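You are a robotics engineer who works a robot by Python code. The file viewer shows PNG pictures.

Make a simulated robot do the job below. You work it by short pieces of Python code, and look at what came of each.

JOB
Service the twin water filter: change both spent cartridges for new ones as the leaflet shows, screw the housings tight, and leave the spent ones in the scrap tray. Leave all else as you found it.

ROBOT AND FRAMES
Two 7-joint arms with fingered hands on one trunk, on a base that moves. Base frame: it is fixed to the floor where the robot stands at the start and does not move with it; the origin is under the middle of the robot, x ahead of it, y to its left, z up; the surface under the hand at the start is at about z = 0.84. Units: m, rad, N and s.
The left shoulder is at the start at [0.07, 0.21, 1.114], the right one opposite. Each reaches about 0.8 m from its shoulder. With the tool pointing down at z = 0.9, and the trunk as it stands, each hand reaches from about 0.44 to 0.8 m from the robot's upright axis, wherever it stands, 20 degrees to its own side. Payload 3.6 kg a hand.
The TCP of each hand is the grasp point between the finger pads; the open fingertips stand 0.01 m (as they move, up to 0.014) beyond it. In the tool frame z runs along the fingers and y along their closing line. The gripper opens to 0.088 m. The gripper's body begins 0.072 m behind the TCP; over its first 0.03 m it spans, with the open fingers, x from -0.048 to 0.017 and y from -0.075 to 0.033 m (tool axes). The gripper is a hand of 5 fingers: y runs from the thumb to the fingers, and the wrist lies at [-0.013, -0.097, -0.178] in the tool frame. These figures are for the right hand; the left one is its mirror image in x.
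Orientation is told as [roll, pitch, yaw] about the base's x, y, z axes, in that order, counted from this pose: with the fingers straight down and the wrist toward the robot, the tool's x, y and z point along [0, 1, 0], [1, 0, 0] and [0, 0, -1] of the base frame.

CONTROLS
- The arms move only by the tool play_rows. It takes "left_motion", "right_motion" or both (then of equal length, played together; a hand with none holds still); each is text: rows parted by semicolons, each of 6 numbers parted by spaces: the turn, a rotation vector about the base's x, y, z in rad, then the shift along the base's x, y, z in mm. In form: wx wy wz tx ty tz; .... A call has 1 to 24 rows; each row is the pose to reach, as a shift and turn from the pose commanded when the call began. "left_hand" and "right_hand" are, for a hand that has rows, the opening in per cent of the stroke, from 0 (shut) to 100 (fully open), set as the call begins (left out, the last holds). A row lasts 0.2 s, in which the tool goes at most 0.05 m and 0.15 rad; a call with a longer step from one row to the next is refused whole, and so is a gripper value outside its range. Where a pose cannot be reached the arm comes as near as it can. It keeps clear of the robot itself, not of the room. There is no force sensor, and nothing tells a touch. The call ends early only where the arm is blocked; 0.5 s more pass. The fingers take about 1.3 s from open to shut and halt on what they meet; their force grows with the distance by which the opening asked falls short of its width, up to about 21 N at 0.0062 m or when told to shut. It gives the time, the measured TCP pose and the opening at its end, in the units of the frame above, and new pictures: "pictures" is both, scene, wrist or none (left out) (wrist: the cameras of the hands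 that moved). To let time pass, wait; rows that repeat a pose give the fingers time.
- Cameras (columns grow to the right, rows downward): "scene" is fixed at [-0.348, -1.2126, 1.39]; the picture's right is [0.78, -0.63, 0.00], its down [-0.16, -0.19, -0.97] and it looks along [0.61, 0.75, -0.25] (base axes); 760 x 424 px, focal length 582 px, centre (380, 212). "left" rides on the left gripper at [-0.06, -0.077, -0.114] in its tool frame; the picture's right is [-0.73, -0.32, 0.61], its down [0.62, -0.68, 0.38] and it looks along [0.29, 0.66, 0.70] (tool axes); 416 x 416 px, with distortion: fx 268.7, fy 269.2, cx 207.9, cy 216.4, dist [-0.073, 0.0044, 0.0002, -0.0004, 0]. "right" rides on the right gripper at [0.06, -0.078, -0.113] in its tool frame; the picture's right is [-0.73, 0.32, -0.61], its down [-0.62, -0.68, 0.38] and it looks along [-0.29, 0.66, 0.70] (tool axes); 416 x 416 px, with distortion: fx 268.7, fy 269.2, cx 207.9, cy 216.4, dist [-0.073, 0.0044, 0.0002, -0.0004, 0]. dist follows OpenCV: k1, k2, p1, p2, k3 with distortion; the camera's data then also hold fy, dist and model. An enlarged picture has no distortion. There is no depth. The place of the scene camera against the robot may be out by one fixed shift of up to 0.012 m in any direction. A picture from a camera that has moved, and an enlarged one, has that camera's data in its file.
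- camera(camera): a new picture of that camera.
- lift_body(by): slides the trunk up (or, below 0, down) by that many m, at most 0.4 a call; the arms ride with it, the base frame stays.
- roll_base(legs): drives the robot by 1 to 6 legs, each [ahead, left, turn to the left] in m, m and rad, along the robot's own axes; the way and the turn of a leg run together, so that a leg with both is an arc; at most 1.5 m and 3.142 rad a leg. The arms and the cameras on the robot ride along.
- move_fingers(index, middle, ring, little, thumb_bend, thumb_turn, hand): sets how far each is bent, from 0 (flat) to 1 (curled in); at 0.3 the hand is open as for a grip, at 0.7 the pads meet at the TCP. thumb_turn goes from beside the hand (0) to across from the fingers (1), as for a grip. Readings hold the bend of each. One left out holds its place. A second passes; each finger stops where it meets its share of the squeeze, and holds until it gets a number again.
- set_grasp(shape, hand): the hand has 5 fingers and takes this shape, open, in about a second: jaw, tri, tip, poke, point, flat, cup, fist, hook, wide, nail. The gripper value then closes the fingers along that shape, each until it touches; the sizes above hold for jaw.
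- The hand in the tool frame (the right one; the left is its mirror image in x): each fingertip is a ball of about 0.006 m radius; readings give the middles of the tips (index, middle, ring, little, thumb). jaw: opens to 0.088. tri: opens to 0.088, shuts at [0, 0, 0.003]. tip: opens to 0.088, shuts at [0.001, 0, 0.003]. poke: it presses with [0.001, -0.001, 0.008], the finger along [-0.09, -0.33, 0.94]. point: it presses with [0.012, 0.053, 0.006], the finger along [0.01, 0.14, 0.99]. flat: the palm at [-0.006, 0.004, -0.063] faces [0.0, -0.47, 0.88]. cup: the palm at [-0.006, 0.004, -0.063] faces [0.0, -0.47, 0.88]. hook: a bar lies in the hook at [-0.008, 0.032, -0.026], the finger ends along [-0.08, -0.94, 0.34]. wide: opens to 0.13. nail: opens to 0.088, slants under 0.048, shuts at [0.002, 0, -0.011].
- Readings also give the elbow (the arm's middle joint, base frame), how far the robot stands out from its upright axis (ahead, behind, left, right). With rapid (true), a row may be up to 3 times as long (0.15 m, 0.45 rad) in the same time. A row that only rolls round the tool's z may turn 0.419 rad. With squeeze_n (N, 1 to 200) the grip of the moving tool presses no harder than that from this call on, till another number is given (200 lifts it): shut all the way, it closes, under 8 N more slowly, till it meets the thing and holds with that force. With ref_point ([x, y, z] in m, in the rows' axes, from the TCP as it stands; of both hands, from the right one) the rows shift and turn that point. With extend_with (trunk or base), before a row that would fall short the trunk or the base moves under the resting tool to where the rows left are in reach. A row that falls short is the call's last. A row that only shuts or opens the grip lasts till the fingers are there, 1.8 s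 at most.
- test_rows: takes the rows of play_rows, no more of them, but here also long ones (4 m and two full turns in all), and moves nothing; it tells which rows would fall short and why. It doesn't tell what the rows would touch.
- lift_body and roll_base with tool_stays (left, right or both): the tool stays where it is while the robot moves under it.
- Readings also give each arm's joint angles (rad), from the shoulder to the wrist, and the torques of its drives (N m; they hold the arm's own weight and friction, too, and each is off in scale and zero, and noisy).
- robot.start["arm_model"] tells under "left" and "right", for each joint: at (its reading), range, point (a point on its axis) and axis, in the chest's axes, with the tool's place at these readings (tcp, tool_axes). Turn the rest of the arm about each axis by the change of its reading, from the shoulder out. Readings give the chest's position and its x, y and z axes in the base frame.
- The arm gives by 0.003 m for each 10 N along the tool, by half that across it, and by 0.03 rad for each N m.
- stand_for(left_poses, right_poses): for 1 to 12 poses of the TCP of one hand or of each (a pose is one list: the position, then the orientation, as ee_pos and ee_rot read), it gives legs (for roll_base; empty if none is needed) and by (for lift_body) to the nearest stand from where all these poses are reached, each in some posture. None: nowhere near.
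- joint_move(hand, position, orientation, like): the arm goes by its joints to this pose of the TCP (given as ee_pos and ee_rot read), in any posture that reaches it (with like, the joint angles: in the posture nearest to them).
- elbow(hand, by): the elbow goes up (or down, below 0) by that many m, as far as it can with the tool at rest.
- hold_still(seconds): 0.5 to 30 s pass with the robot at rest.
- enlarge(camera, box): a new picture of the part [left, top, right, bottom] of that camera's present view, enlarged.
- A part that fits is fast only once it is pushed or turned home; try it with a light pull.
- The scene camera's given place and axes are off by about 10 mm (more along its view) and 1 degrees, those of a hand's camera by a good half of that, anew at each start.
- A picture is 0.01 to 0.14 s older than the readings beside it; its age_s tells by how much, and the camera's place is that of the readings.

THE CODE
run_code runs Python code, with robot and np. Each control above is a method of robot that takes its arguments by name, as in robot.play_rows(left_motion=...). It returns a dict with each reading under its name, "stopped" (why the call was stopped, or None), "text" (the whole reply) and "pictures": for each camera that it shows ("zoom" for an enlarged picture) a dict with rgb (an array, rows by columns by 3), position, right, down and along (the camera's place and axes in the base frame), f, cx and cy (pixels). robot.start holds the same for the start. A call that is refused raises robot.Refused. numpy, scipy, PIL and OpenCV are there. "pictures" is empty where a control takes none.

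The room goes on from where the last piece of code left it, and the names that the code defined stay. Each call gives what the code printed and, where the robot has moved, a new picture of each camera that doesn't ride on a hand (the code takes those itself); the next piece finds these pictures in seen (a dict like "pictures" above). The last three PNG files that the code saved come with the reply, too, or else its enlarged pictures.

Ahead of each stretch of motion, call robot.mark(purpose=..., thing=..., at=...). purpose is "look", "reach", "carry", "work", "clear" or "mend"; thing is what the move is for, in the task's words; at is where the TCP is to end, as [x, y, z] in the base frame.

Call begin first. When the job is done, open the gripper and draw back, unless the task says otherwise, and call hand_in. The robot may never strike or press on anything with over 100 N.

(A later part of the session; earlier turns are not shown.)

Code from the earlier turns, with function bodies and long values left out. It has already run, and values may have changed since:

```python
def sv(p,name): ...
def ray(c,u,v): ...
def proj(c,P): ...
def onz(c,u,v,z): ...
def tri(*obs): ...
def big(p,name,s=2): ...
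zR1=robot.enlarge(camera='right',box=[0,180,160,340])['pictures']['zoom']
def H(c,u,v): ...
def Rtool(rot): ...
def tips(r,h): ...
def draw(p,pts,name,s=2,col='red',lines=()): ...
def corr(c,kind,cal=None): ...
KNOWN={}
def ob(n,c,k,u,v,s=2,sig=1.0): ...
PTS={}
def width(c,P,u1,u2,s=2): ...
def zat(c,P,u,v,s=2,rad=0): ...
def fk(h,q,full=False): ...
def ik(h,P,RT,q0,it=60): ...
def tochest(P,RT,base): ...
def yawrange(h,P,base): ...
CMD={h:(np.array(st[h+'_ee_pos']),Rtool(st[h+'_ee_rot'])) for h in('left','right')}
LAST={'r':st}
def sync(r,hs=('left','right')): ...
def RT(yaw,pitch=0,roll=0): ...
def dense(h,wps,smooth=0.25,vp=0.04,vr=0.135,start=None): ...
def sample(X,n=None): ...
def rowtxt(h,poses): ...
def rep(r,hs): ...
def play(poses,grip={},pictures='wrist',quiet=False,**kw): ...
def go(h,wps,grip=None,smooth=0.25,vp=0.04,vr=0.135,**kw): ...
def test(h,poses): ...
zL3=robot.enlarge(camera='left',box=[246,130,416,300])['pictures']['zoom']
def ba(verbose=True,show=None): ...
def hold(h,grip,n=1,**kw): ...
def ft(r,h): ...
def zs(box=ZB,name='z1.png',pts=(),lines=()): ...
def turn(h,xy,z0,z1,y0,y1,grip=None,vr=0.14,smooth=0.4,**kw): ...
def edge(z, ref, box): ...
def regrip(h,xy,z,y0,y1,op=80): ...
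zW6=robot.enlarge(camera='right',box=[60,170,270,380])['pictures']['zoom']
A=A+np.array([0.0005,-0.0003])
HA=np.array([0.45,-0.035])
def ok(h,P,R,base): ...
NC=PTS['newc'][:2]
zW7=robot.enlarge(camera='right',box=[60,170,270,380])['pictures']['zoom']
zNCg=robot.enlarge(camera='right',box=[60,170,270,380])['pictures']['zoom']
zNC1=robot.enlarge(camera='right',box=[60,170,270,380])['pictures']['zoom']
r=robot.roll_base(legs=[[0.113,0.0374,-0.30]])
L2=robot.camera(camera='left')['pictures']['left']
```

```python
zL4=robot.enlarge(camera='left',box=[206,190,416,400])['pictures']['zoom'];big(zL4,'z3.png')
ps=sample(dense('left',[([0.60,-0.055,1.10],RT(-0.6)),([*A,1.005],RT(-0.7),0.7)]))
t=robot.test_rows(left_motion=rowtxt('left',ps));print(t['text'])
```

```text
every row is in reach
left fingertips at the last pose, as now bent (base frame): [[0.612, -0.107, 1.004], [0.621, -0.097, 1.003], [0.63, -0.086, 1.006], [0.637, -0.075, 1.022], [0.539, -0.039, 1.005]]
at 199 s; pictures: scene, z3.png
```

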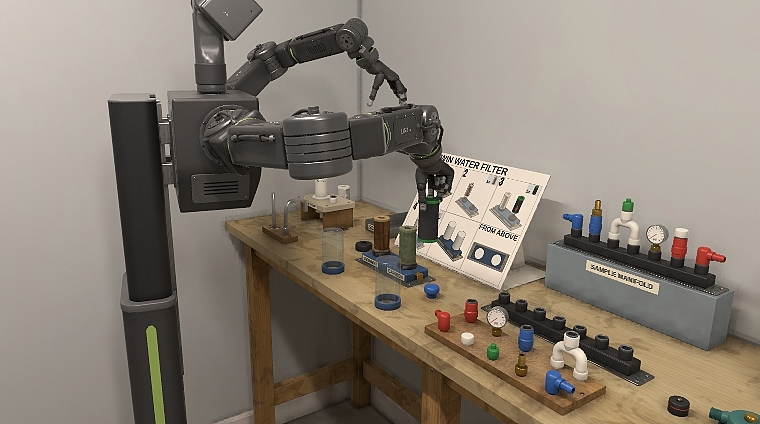

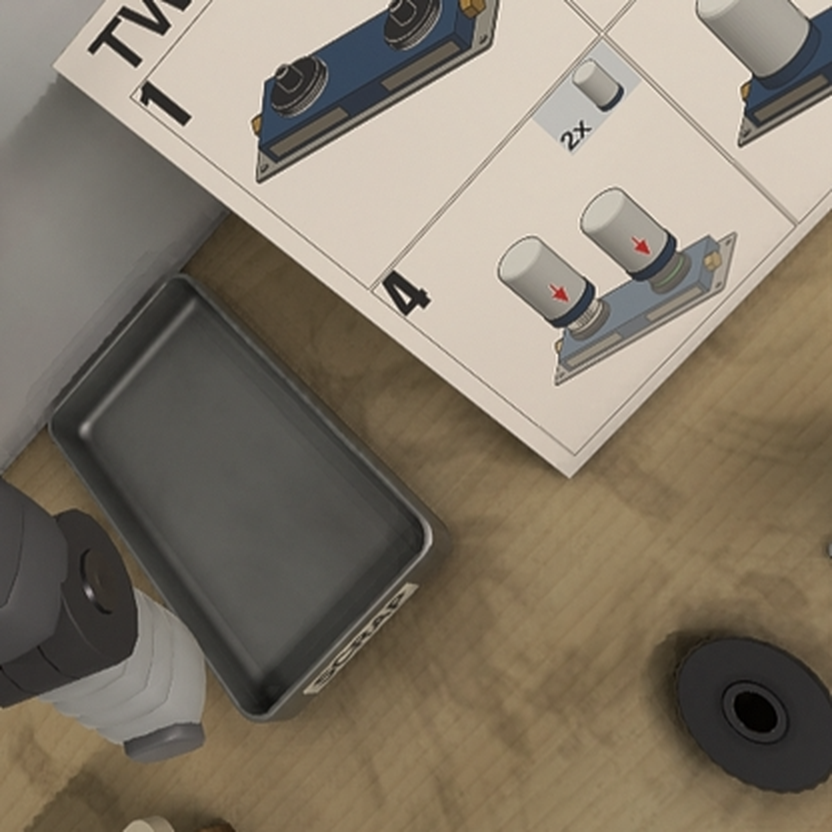

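```python
import re
def cmdoff(h):
    t=robot.test_rows(**{h+'_motion':'0 0 0 0 0 0'})['text']
    T=np.array(eval(t[t.index('[['):t.index(']]')+2]))
    f=np.array(LAST['r'][h+'_fingertips']);p,R=CMD[h]
    return (T-(p+f@R.T)).mean(0)
print(cmdoff('left').round(4),cmdoff('right').round(4))
ob('cap',zL4,'left',756,712,sig=1.5);ob('lBL',zL4,'left',570,476,sig=2)
r=robot.set_grasp(shape='tri',hand='left');LAST['r']=r
r=go('left',[([0.60,-0.055,1.10],RT(-0.6)),([*A,1.005],RT(-0.7),0.7)],grip=72)
print(cmdoff('left').round(4))
LB=[146,170,356,380]
zL5=robot.enlarge(camera='left',box=LB)['pictures']['zoom'];draw(corr(zL5,'left'),[PTS['sed'],PTS['carb']],'z2.png')
zS5=zs(box=[330,170,456,290],pts=tips(r,'left'));rL5=r;big(r['pictures']['left'],'z3.png');WL5=r['pictures']['left']
```

```text
[-0.0035  0.001   0.0015] [-0.0014  0.002  -0.0007]
t 203.1 stopped None base [0.1169, 0.0193, -0.309] chest [0.121, 0.0172, 1.2236]
left [0.5791, -0.07, 1.0072] [0.0, 0.001, -0.705] err mm [-1.4  2.6  2.2] rad [ 0.001  0.001 -0.005] w 0.0637 
  q [1.866, 0.635, -2.028, 2.173, 0.925, -0.99, 1.4] elbow [0.5356, 0.2759, 1.2899] 
  tau [9.54, -0.36, 5.91, -0.58, -0.28, 0.24, -0.05]
[-0.0031  0.0006  0.0011]
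at 203 s; pictures: scene, z2.png, z1.png, z3.png
```

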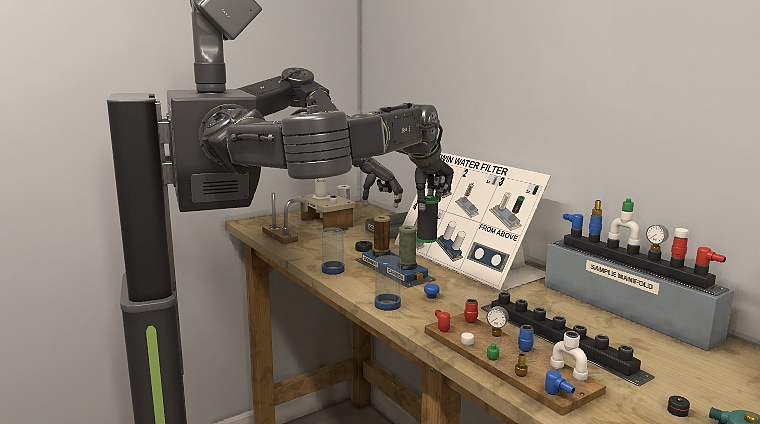

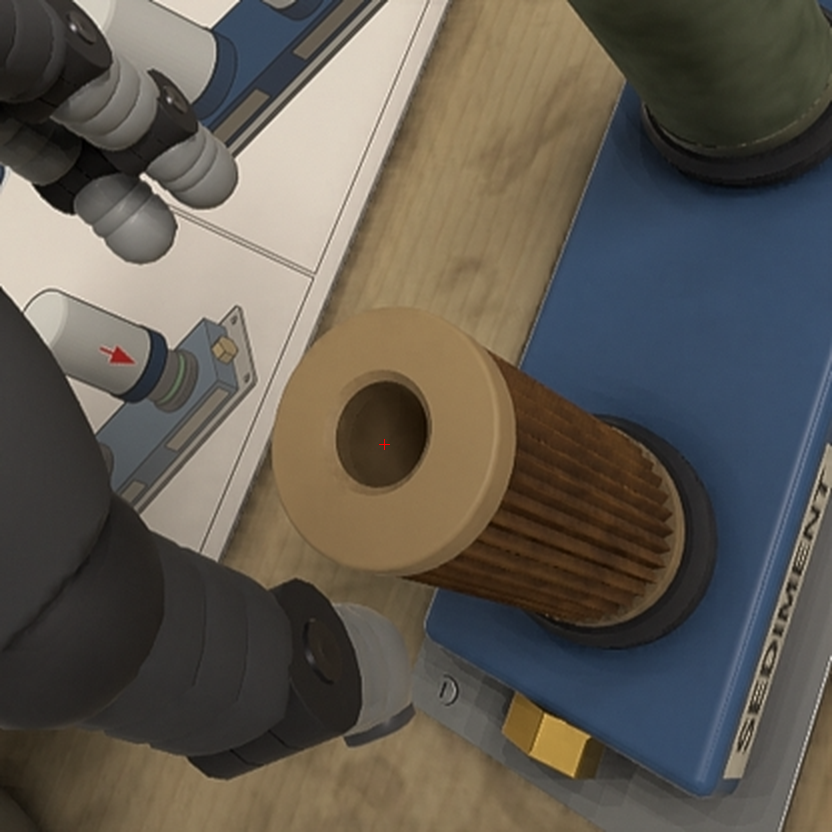

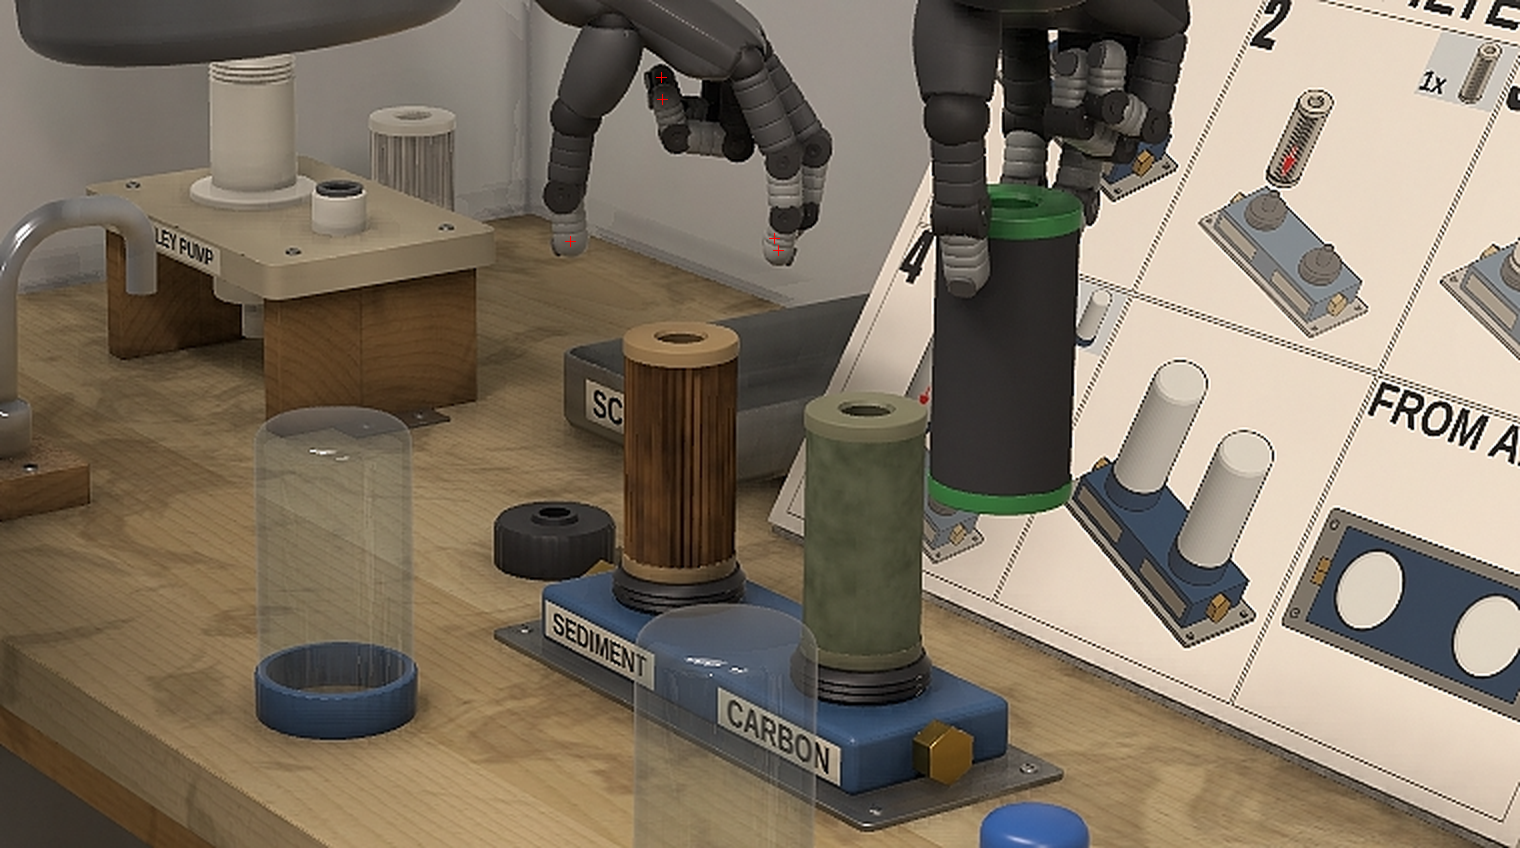

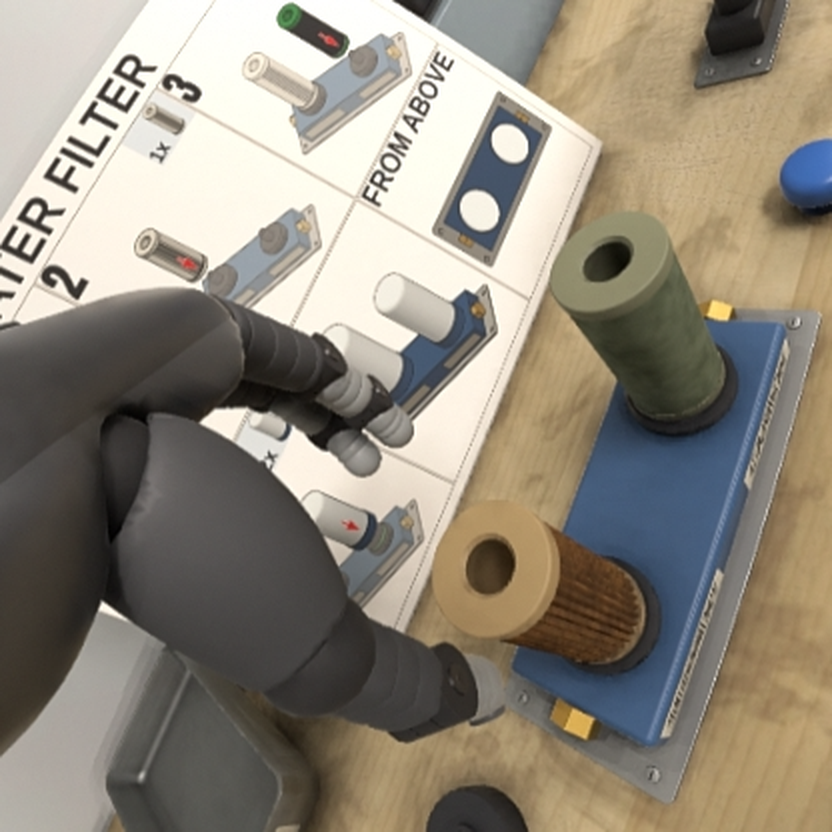

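```python
ob('sed',zL5,'left',383,431,sig=1);ob('carb',WL5,'left',608,260,sig=.7);ob('sFR',WL5,'left',795,322,sig=.7);ob('sFL',WL5,'left',653,774,sig=.7);ob('sFL',zS5,'scene',525,631,sig=1.2)
ob('sFL',zW6,'right',41,806,sig=1);ob('sBL',zL5,'left',446,689,sig=1);ob('sBL',zR1,'right',86,166,sig=1.5)
t5=tips(rL5,'left');KNOWN['L5t']=t5[4];KNOWN['L5i']=t5[0];ob('L5t',zS5,'scene',569,240,sig=2.5);ob('L5i',zS5,'scene',779,250,sig=2.5)
ba(show=['carb','sed','pleat','sFL','sBL','sFR','sBR','cap','lBL'])
def shiftcmd(h,d): CMD[h]=(CMD[h][0]+np.array(d),CMD[h][1])
shiftcmd('left',[-0.0024,0.0016,0.0018])
A=PTS['sed'][:2].copy();B=PTS['carb'][:2].copy();PL=PTS['pleat'][:2].copy()
r=go('left',[([*A,0.954],RT(-0.7))],vp=0.025,pictures=None)
r=hold('left',0,n=2);ft(r,'left');rAg=r
zAg=robot.enlarge(camera='left',box=LB)['pictures']['zoom'];big(zAg,'z2.png')
zAs=zs()
```

```text
scene [ 0.002   0.0083  0.0042 -0.0132 -0.0014 -0.0114]
left [ 0.0018  0.0021  0.0105  0.0128 -0.0059 -0.0064]
right [ 0.0046  0.0009 -0.0019 -0.0026  0.0061  0.0021]
cap [0.6139 0.0489 0.8613] [1.1 1.1 1.2]
carb [ 0.5731 -0.1843  0.9683] [0.4 0.5 0.6]
lBL [0.7061 0.0234 0.8462] [1.4 1.2 1.5]
pleat [0.8126 0.4289 0.9303] [2.6 2.8 1.6]
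sBL [ 0.6165 -0.0214  0.8471] [3.7 1.8 8.3]
sBR [ 0.6039 -0.2399  0.8448] [0.6 0.6 1. ]
sFL [ 0.5498 -0.0167  0.8436] [0.7 0.7 1.2]
sFR [ 0.5361 -0.2356  0.8447] [0.6 0.6 1. ]
sed [ 0.5801 -0.0729  0.9684] [0.5 0.5 0.7]
big res [('R0l', 'scene', array([-0.7,  1.6])), ('R0t', 'right', array([-0.8, -2.8]))] rms 0.4388043738865628
t 204.4 stopped None base [0.117, 0.0193, -0.309] chest [0.1204, 0.0183, 1.2213]
left [0.5789, -0.0741, 0.9536] [0.002, 0.001, -0.707] err mm [-1.2 -1.2 -0.4] rad [ 0.002 -0.001 -0.007] w 0.0637 
  q [1.738, 0.6, -2.07, 2.124, 0.759, -0.969, 1.471] elbow [0.5465, 0.2655, 1.2537] 
  tau [9.08, 0.29, 5.81, 0.21, -0.4, 0.14, 0.01]
t 206.4 stopped None base [0.1169, 0.0193, -0.309] chest [0.1205, 0.0184, 1.2213]
left [0.5787, -0.0739, 0.9533] [0.001, 0.002, -0.706] err mm [-1.4 -1.  -0.7] rad [ 0.002  0.001 -0.006] w 0.0352 
  q [1.738, 0.6, -2.072, 2.126, 0.757, -0.969, 1.471] elbow [0.5465, 0.2655, 1.2537] 
  tau [9.54, -0.66, 5.94, -0.32, -0.36, 0.21, -0.01]
 tips [[-0.0068, 0.0209, 0.0029], [0.0065, 0.0216, 0.0039], [0.0205, -0.0066, -0.0486], [0.0303, -0.0065, -0.0556], [-0.0005, -0.0255, 0.0026]] bend [0.57, 0.55, 0.97, 0.99, 0.53, 1.0]
at 206 s; pictures: scene, z2.png, z1.png
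```

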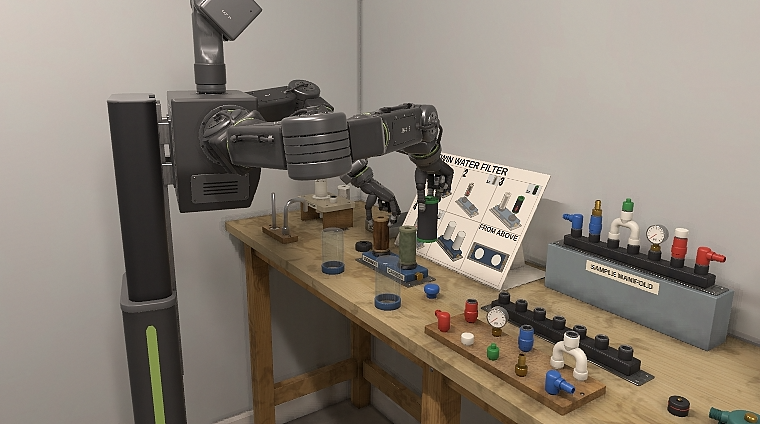

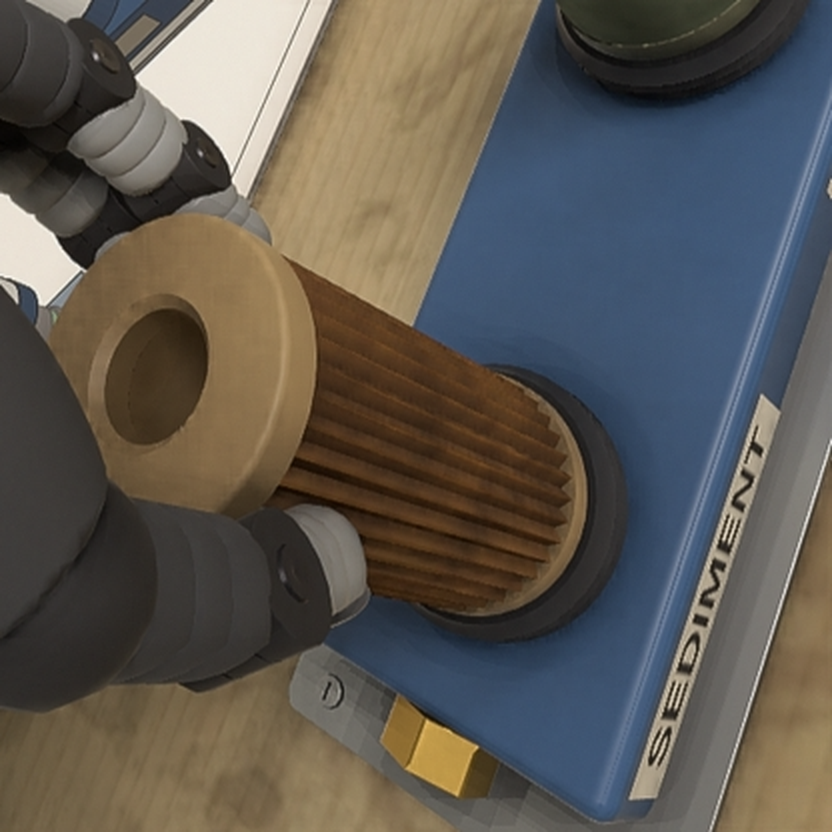

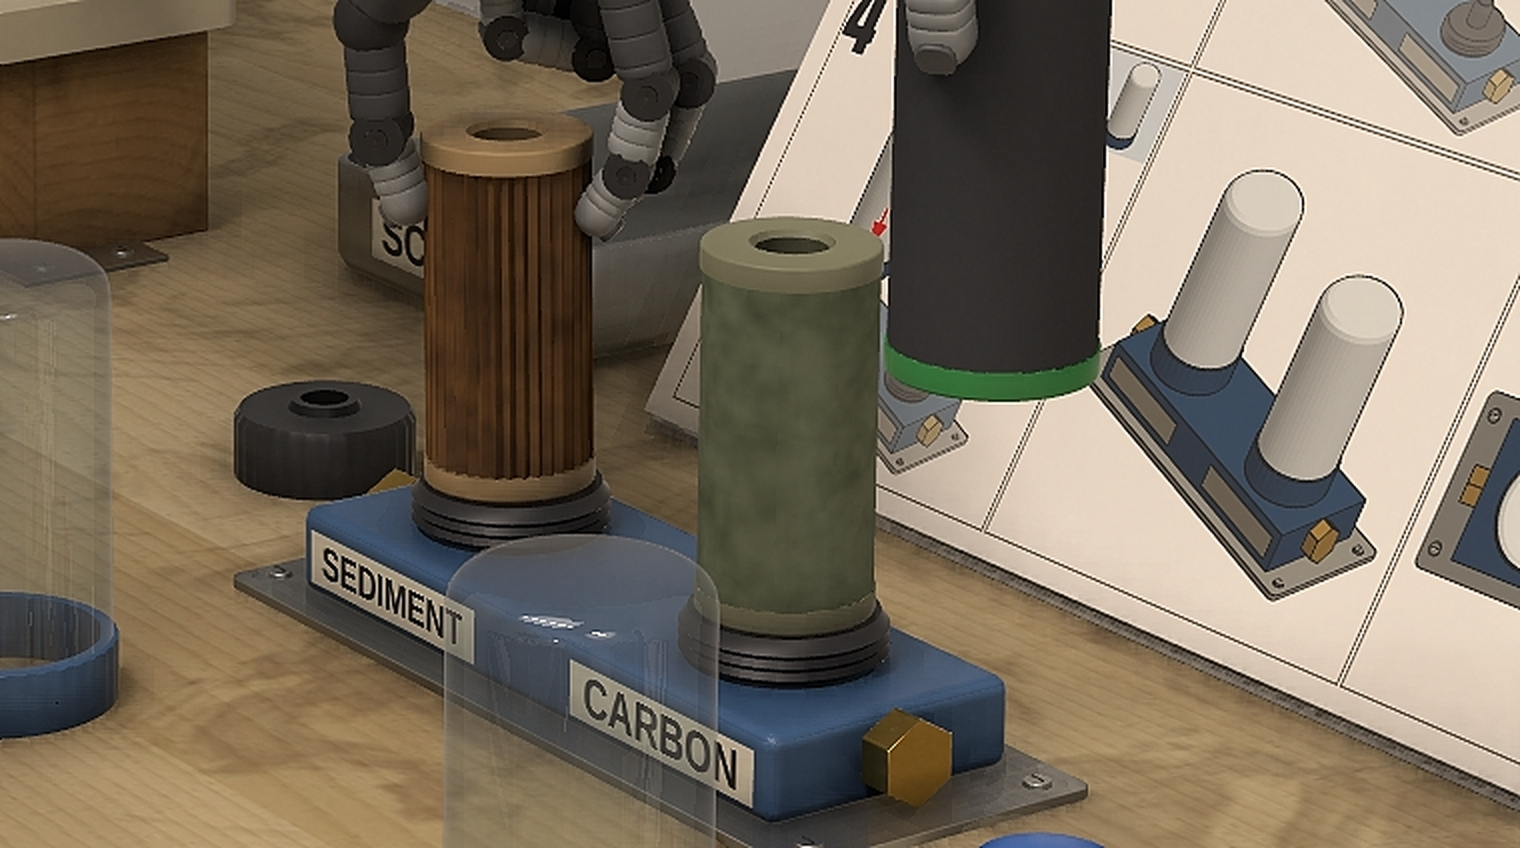

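```python
cL4=corr(zL4,'left');cL3=corr(zL3,'left')
for a,b in [((52,425),(45,270)),((180,275),(240,122)),((434,535),(454,360)),((258,718),(205,528))]: print(tri(H(cL4,*a),H(cL3,*b)))
T1=np.array([0.795,0.163]);T2=np.array([0.78,0.108])
robot.mark(purpose='carry',thing='spent sediment cartridge',at=[*T1,0.92])
r=go('left',[([*A,0.975],RT(-0.7),0.3),([*A,1.005],RT(-0.7),0.6)],smooth=0.2);ft(r,'left')
zAup=robot.enlarge(camera='left',box=LB)['pictures']['zoom'];big(zAup,'z2.png')
zSp=zs()
```

```text
(array([0.9153, 0.1881, 0.8671]), [0.0002, 0.0002])
(array([0.9073, 0.0694, 0.8684]), [0.0015, 0.0015])
(array([0.7233, 0.0791, 0.8817]), [0.0007, 0.0007])
(array([0.7333, 0.1968, 0.872 ]), [0.0009, 0.0009])
t 207.8 stopped None base [0.1169, 0.0193, -0.309] chest [0.1201, 0.0188, 1.2222]
left [0.5791, -0.0752, 1.0053] [0.001, 0.002, -0.706] err mm [-1.  -2.3  0.3] rad [ 0.002  0.001 -0.006] w 0.0318 
  q [1.873, 0.614, -2.039, 2.161, 0.929, -0.981, 1.412] elbow [0.5389, 0.2696, 1.2916] 
  tau [9.59, -1.22, 6.3, -1.3, -0.33, 0.26, -0.05]
 tips [[-0.0068, 0.0209, 0.0029], [0.0065, 0.0216, 0.0039], [0.0202, -0.004, -0.055], [0.0305, -0.0051, -0.0595], [-0.0007, -0.0248, 0.0028]] bend [0.57, 0.55, 1.0, 1.0, 0.55, 1.0]
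at 208 s; pictures: scene, z2.png, z1.png
```

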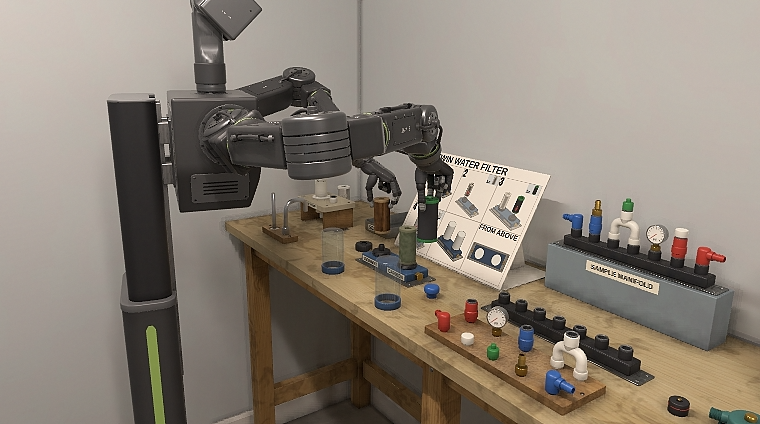

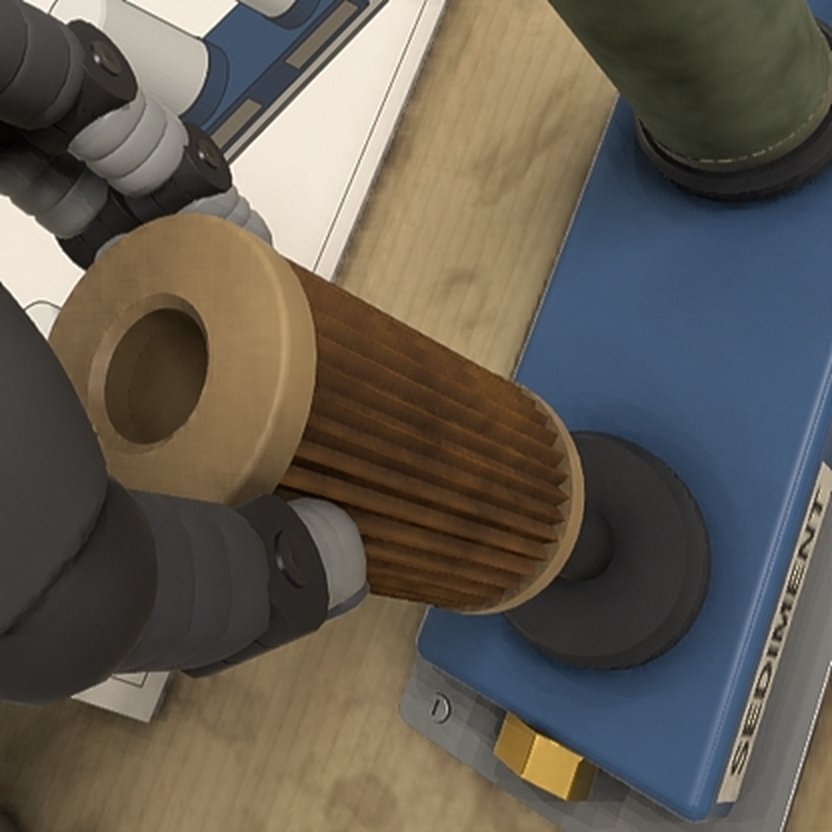

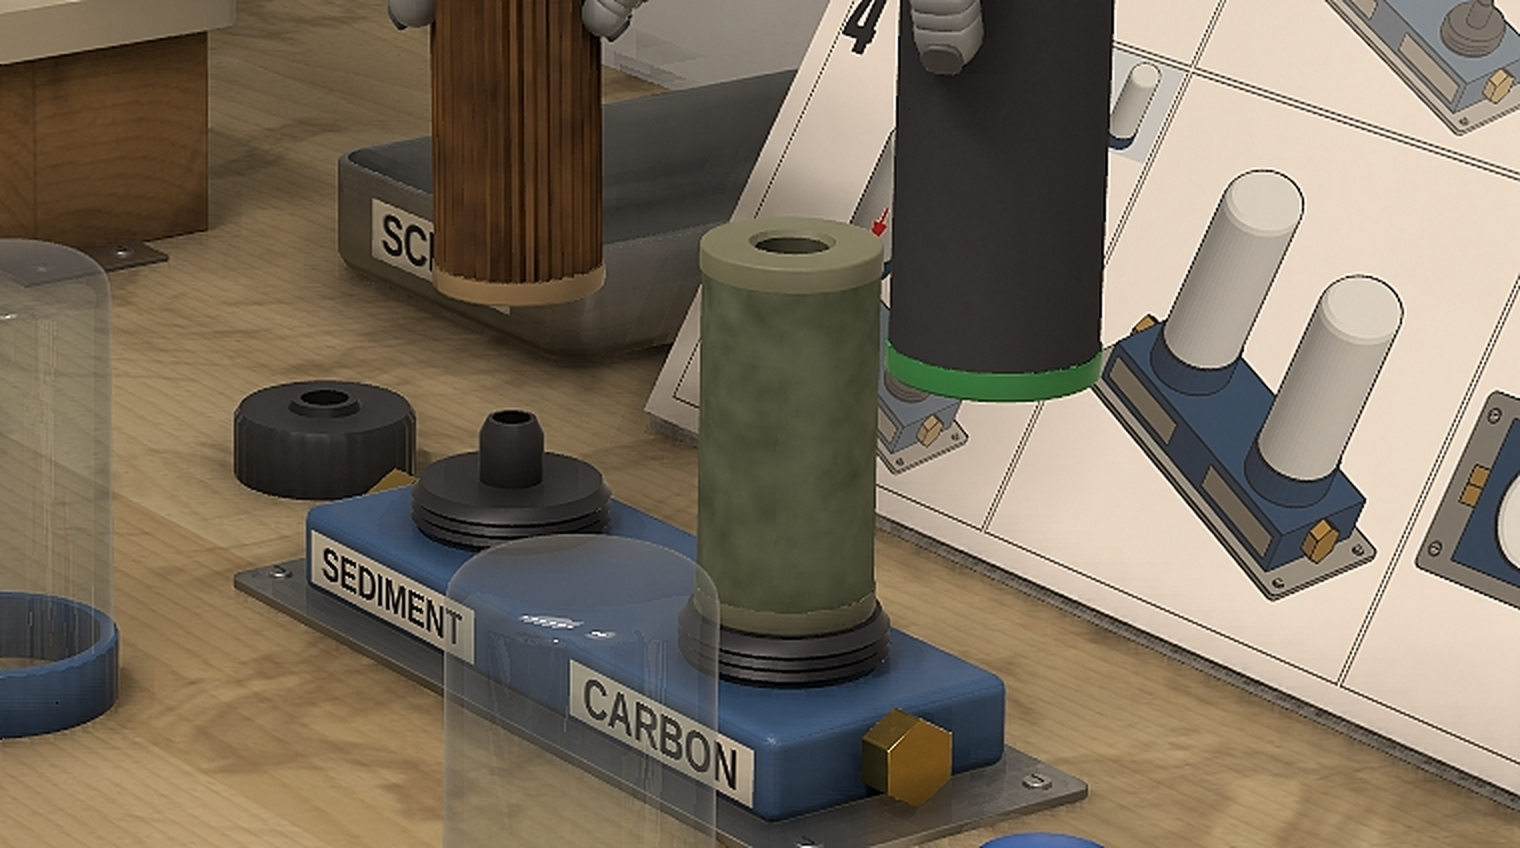

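```python
T1=np.array([0.815,0.158]);T2=np.array([0.775,0.112])
wps=[([0.63,0.03,1.015],RT(-0.55)),([0.72,0.135,1.015],RT(-0.3)),([*T1,0.995],RT(-0.2)),([*T1,0.94],RT(-0.2),0.6),([*T1,0.9190],RT(-0.2),0.25)]
ps=sample(dense('left',wps));test('left',ps)
r=play({'left':ps});ft(r,'left');print(r['stands out'])
big(r['pictures']['left'],'z2.png');z=zs(box=[340,160,466,270])
```

```text
every row is in reach
left fingertips at the last pose, as now bent (base frame): [[0.833, 0.146, 0.916], [0.837, 0.16, 0.916], [0.814, 0.179, 0.973], [0.815, 0.189, 0.977], [0.79, 0.161, 0.915]]
t 211.4 stopped None base [0.1169, 0.0193, -0.309] chest [0.1196, 0.0192, 1.2233]
left [0.8162, 0.157, 0.9187] [0.0, -0.005, -0.203] err mm [ 1.2 -1.  -0.3] rad [-0.001 -0.005 -0.003] w 0.031 
  q [1.674, 0.911, -2.142, 1.44, 1.098, -0.618, 1.002] elbow [0.5138, 0.3531, 1.2278] 
  tau [9.54, -1.23, 5.43, -1.35, -0.18, 0.35, -0.06]
 tips [[-0.0068, 0.0209, 0.0029], [0.0065, 0.0216, 0.0039], [0.0202, -0.004, -0.055], [0.0305, -0.0051, -0.0595], [-0.0011, -0.0247, 0.0027]] bend [0.57, 0.55, 1.0, 1.0, 0.55, 1.0]
[0.676, 0.267, 0.51, 0.577]
at 211 s; pictures: scene, z2.png, z1.png
```

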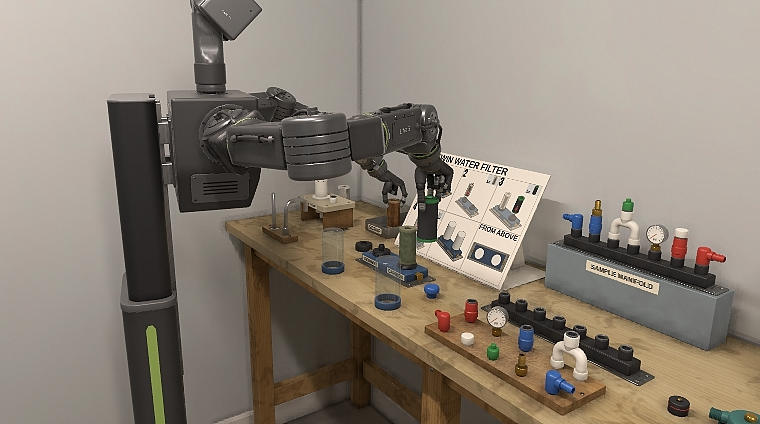

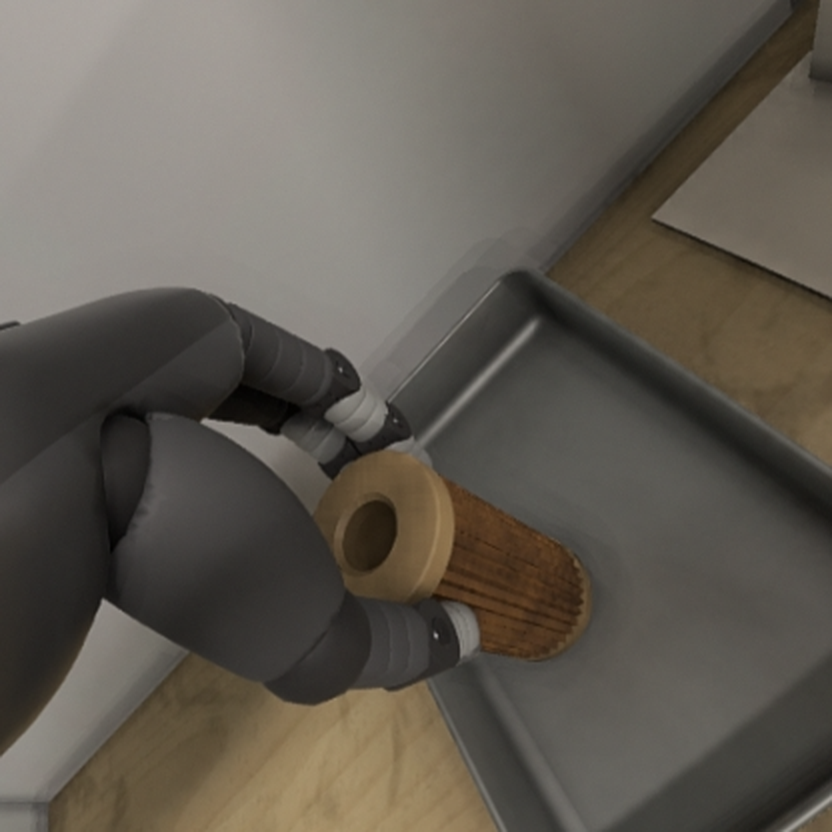

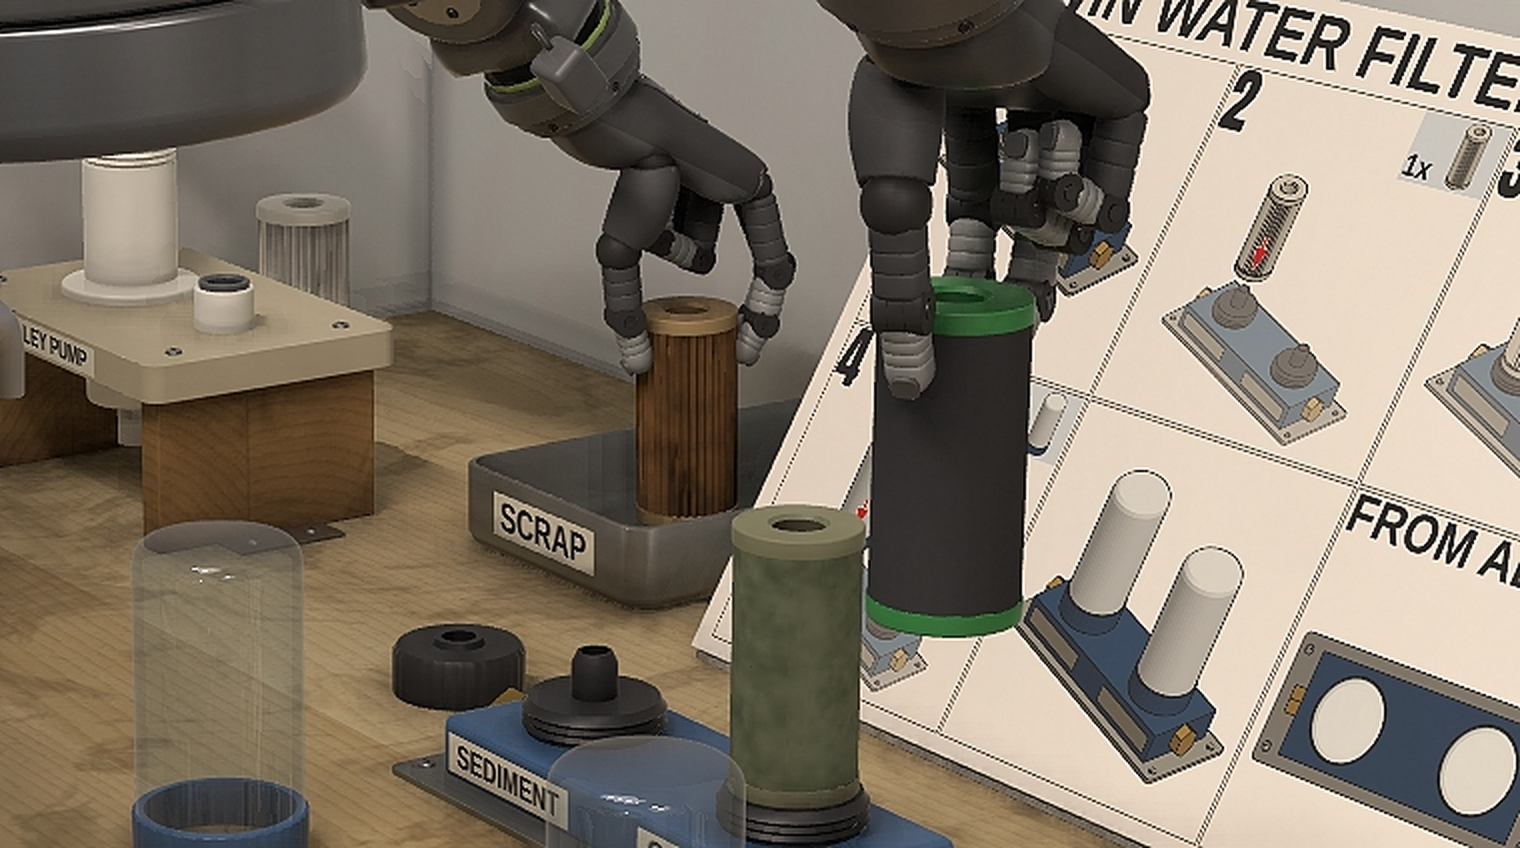

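```python
robot.mark(purpose='clear',thing='spent sediment cartridge',at=[*T1,0.98])
r=hold('left',68,n=2,pictures=None,quiet=True)
robot.mark(purpose='reach',thing='spent carbon cartridge',at=[*B,0.954])
Bl=B+[0.0005,0.001]
wps=[([*T1,0.975],RT(-0.2),0.6),([0.70,0.11,1.01],RT(-0.4)),([0.60,-0.06,1.015],RT(-0.75)),([*Bl,1.015],RT(-0.9)),([*Bl,0.995],RT(-0.9),0.6)]
ps=sample(dense('left',wps));test('left',ps)
r=play({'left':ps})
zL6=robot.enlarge(camera='left',box=LB)['pictures']['zoom'];draw(corr(zL6,'left'),[PTS['carb']],'z2.png')
z=zs(box=[340,160,466,290])
```

```text
every row is in reach
left fingertips at the last pose, as now bent (base frame): [[0.59, -0.217, 0.992], [0.6, -0.207, 0.992], [0.586, -0.166, 1.04], [0.593, -0.159, 1.046], [0.55, -0.155, 0.991]]
t 217.9 stopped None base [0.1169, 0.0193, -0.309] chest [0.1203, 0.018, 1.2206]
left [0.5718, -0.1825, 0.9956] [-0.004, -0.004, -0.906] err mm [-1.8  0.8  0.6] rad [-0.006  0.001 -0.006] w 0.06 
  q [1.766, 0.325, -1.936, 1.862, 1.023, -0.892, 1.216] elbow [0.5487, 0.1786, 1.2687] 
  tau [10.6, 0.76, 6.54, -0.81, -0.28, 0.34, -0.04]
at 218 s; pictures: scene, z2.png, z1.png
```

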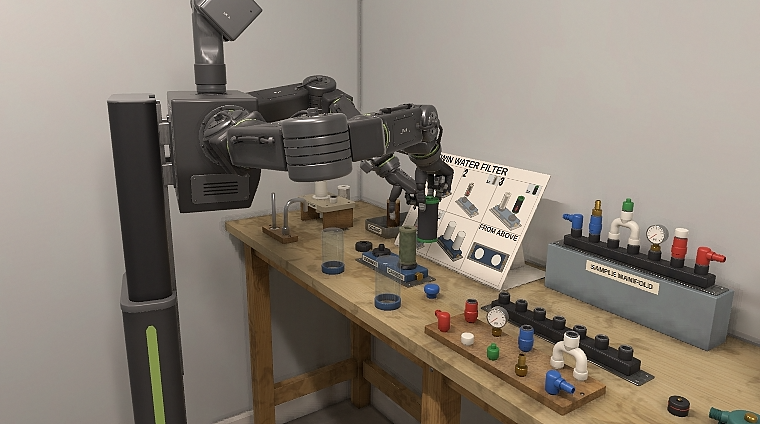

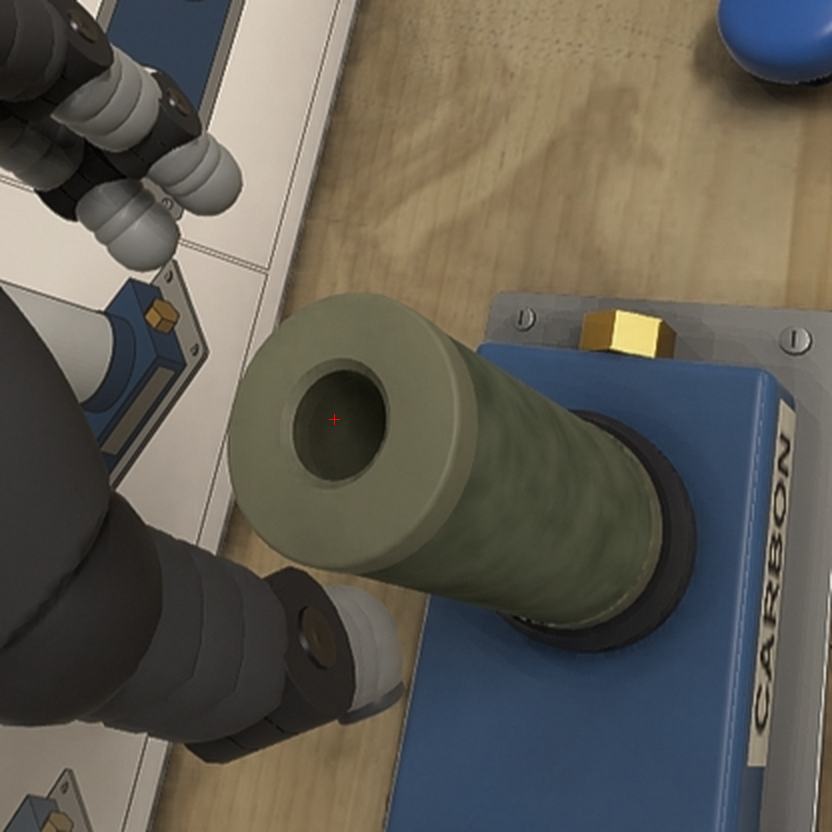

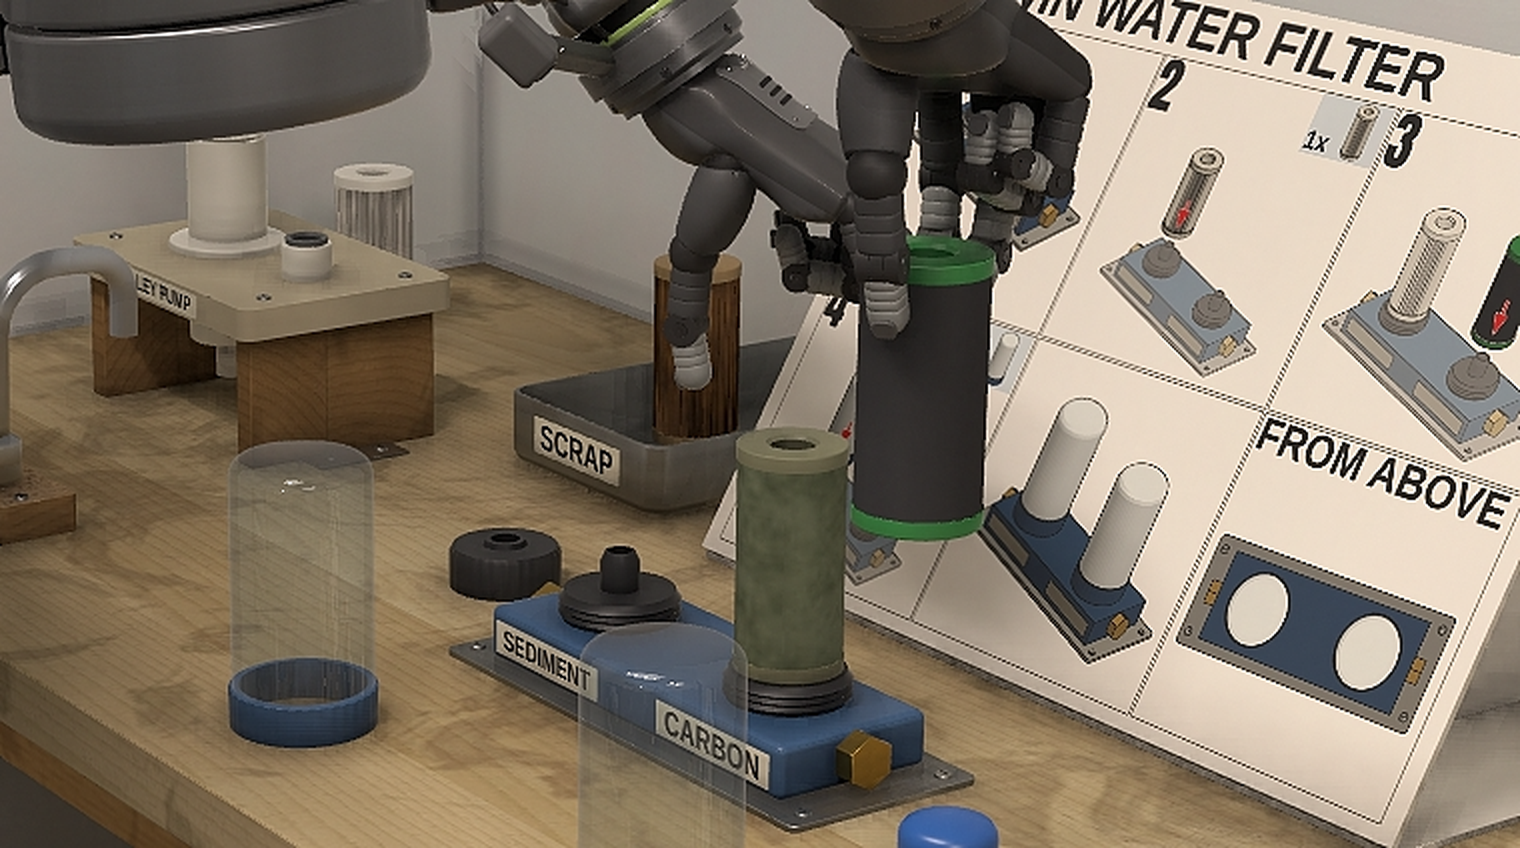

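```python
ob('carb',zL6,'left',335,423,sig=1);ob('sBR',zL6,'left',525,319,sig=1);ob('sFR',zL6,'left',795,340,sig=1)
Bl=B+[0.0022,-0.0016]
r=go('left',[([*Bl,0.954],RT(-0.9))],vp=0.025,pictures=None,quiet=True)
r=hold('left',0,n=2);ft(r,'left')
zBg=robot.enlarge(camera='left',box=LB)['pictures']['zoom'];big(zBg,'z3.png')
robot.mark(purpose='carry',thing='spent carbon cartridge',at=[*T2,0.92])
r=go('left',[([*Bl,0.975],RT(-0.9),0.3),([*Bl,1.005],RT(-0.9),0.6)],smooth=0.2);ft(r,'left')
zBup=robot.enlarge(camera='left',box=LB)['pictures']['zoom'];big(zBup,'z2.png')
zSp=zs()
```

```text
t 221.0 stopped None base [0.117, 0.0193, -0.309] chest [0.1204, 0.0179, 1.2204]
left [0.5733, -0.1865, 0.9532] [-0.003, -0.001, -0.905] err mm [-2.  -0.6 -0.8] rad [-0.003  0.002 -0.005] w 0.0311 
  q [1.684, 0.295, -1.983, 1.813, 0.913, -0.855, 1.265] elbow [0.5553, 0.1687, 1.2424] 
  tau [10.34, 0.5, 6.38, -0.43, -0.29, 0.35, 0.02]
 tips [[-0.0085, 0.0206, 0.0038], [0.0082, 0.0221, 0.0032], [0.0206, -0.0059, -0.0526], [0.0301, -0.0064, -0.0571], [0.0001, -0.0272, 0.0031]] bend [0.55, 0.56, 1.0, 1.0, 0.55, 1.0]
t 222.6 stopped None base [0.1169, 0.0193, -0.309] chest [0.1204, 0.0178, 1.2224]
left [0.5735, -0.1858, 1.0058] [-0.003, 0.001, -0.905] err mm [-1.8  0.1  0.8] rad [-0.001  0.003 -0.005] w 0.0306 
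  q [1.789, 0.314, -1.939, 1.847, 1.056, -0.883, 1.201] elbow [0.5497, 0.1781, 1.2767] 
  tau [10.94, -0.2, 7.29, -1.6, -0.25, 0.32, -0.04]
 tips [[-0.0067, 0.0209, 0.0028], [0.0081, 0.0208, 0.0028], [0.0212, -0.0038, -0.0549], [0.0311, -0.0043, -0.0591], [0.0001, -0.026, 0.0035]] bend [0.56, 0.56, 1.0, 1.0, 0.55, 1.0]
at 223 s; pictures: scene, z3.png, z2.png, z1.png
```

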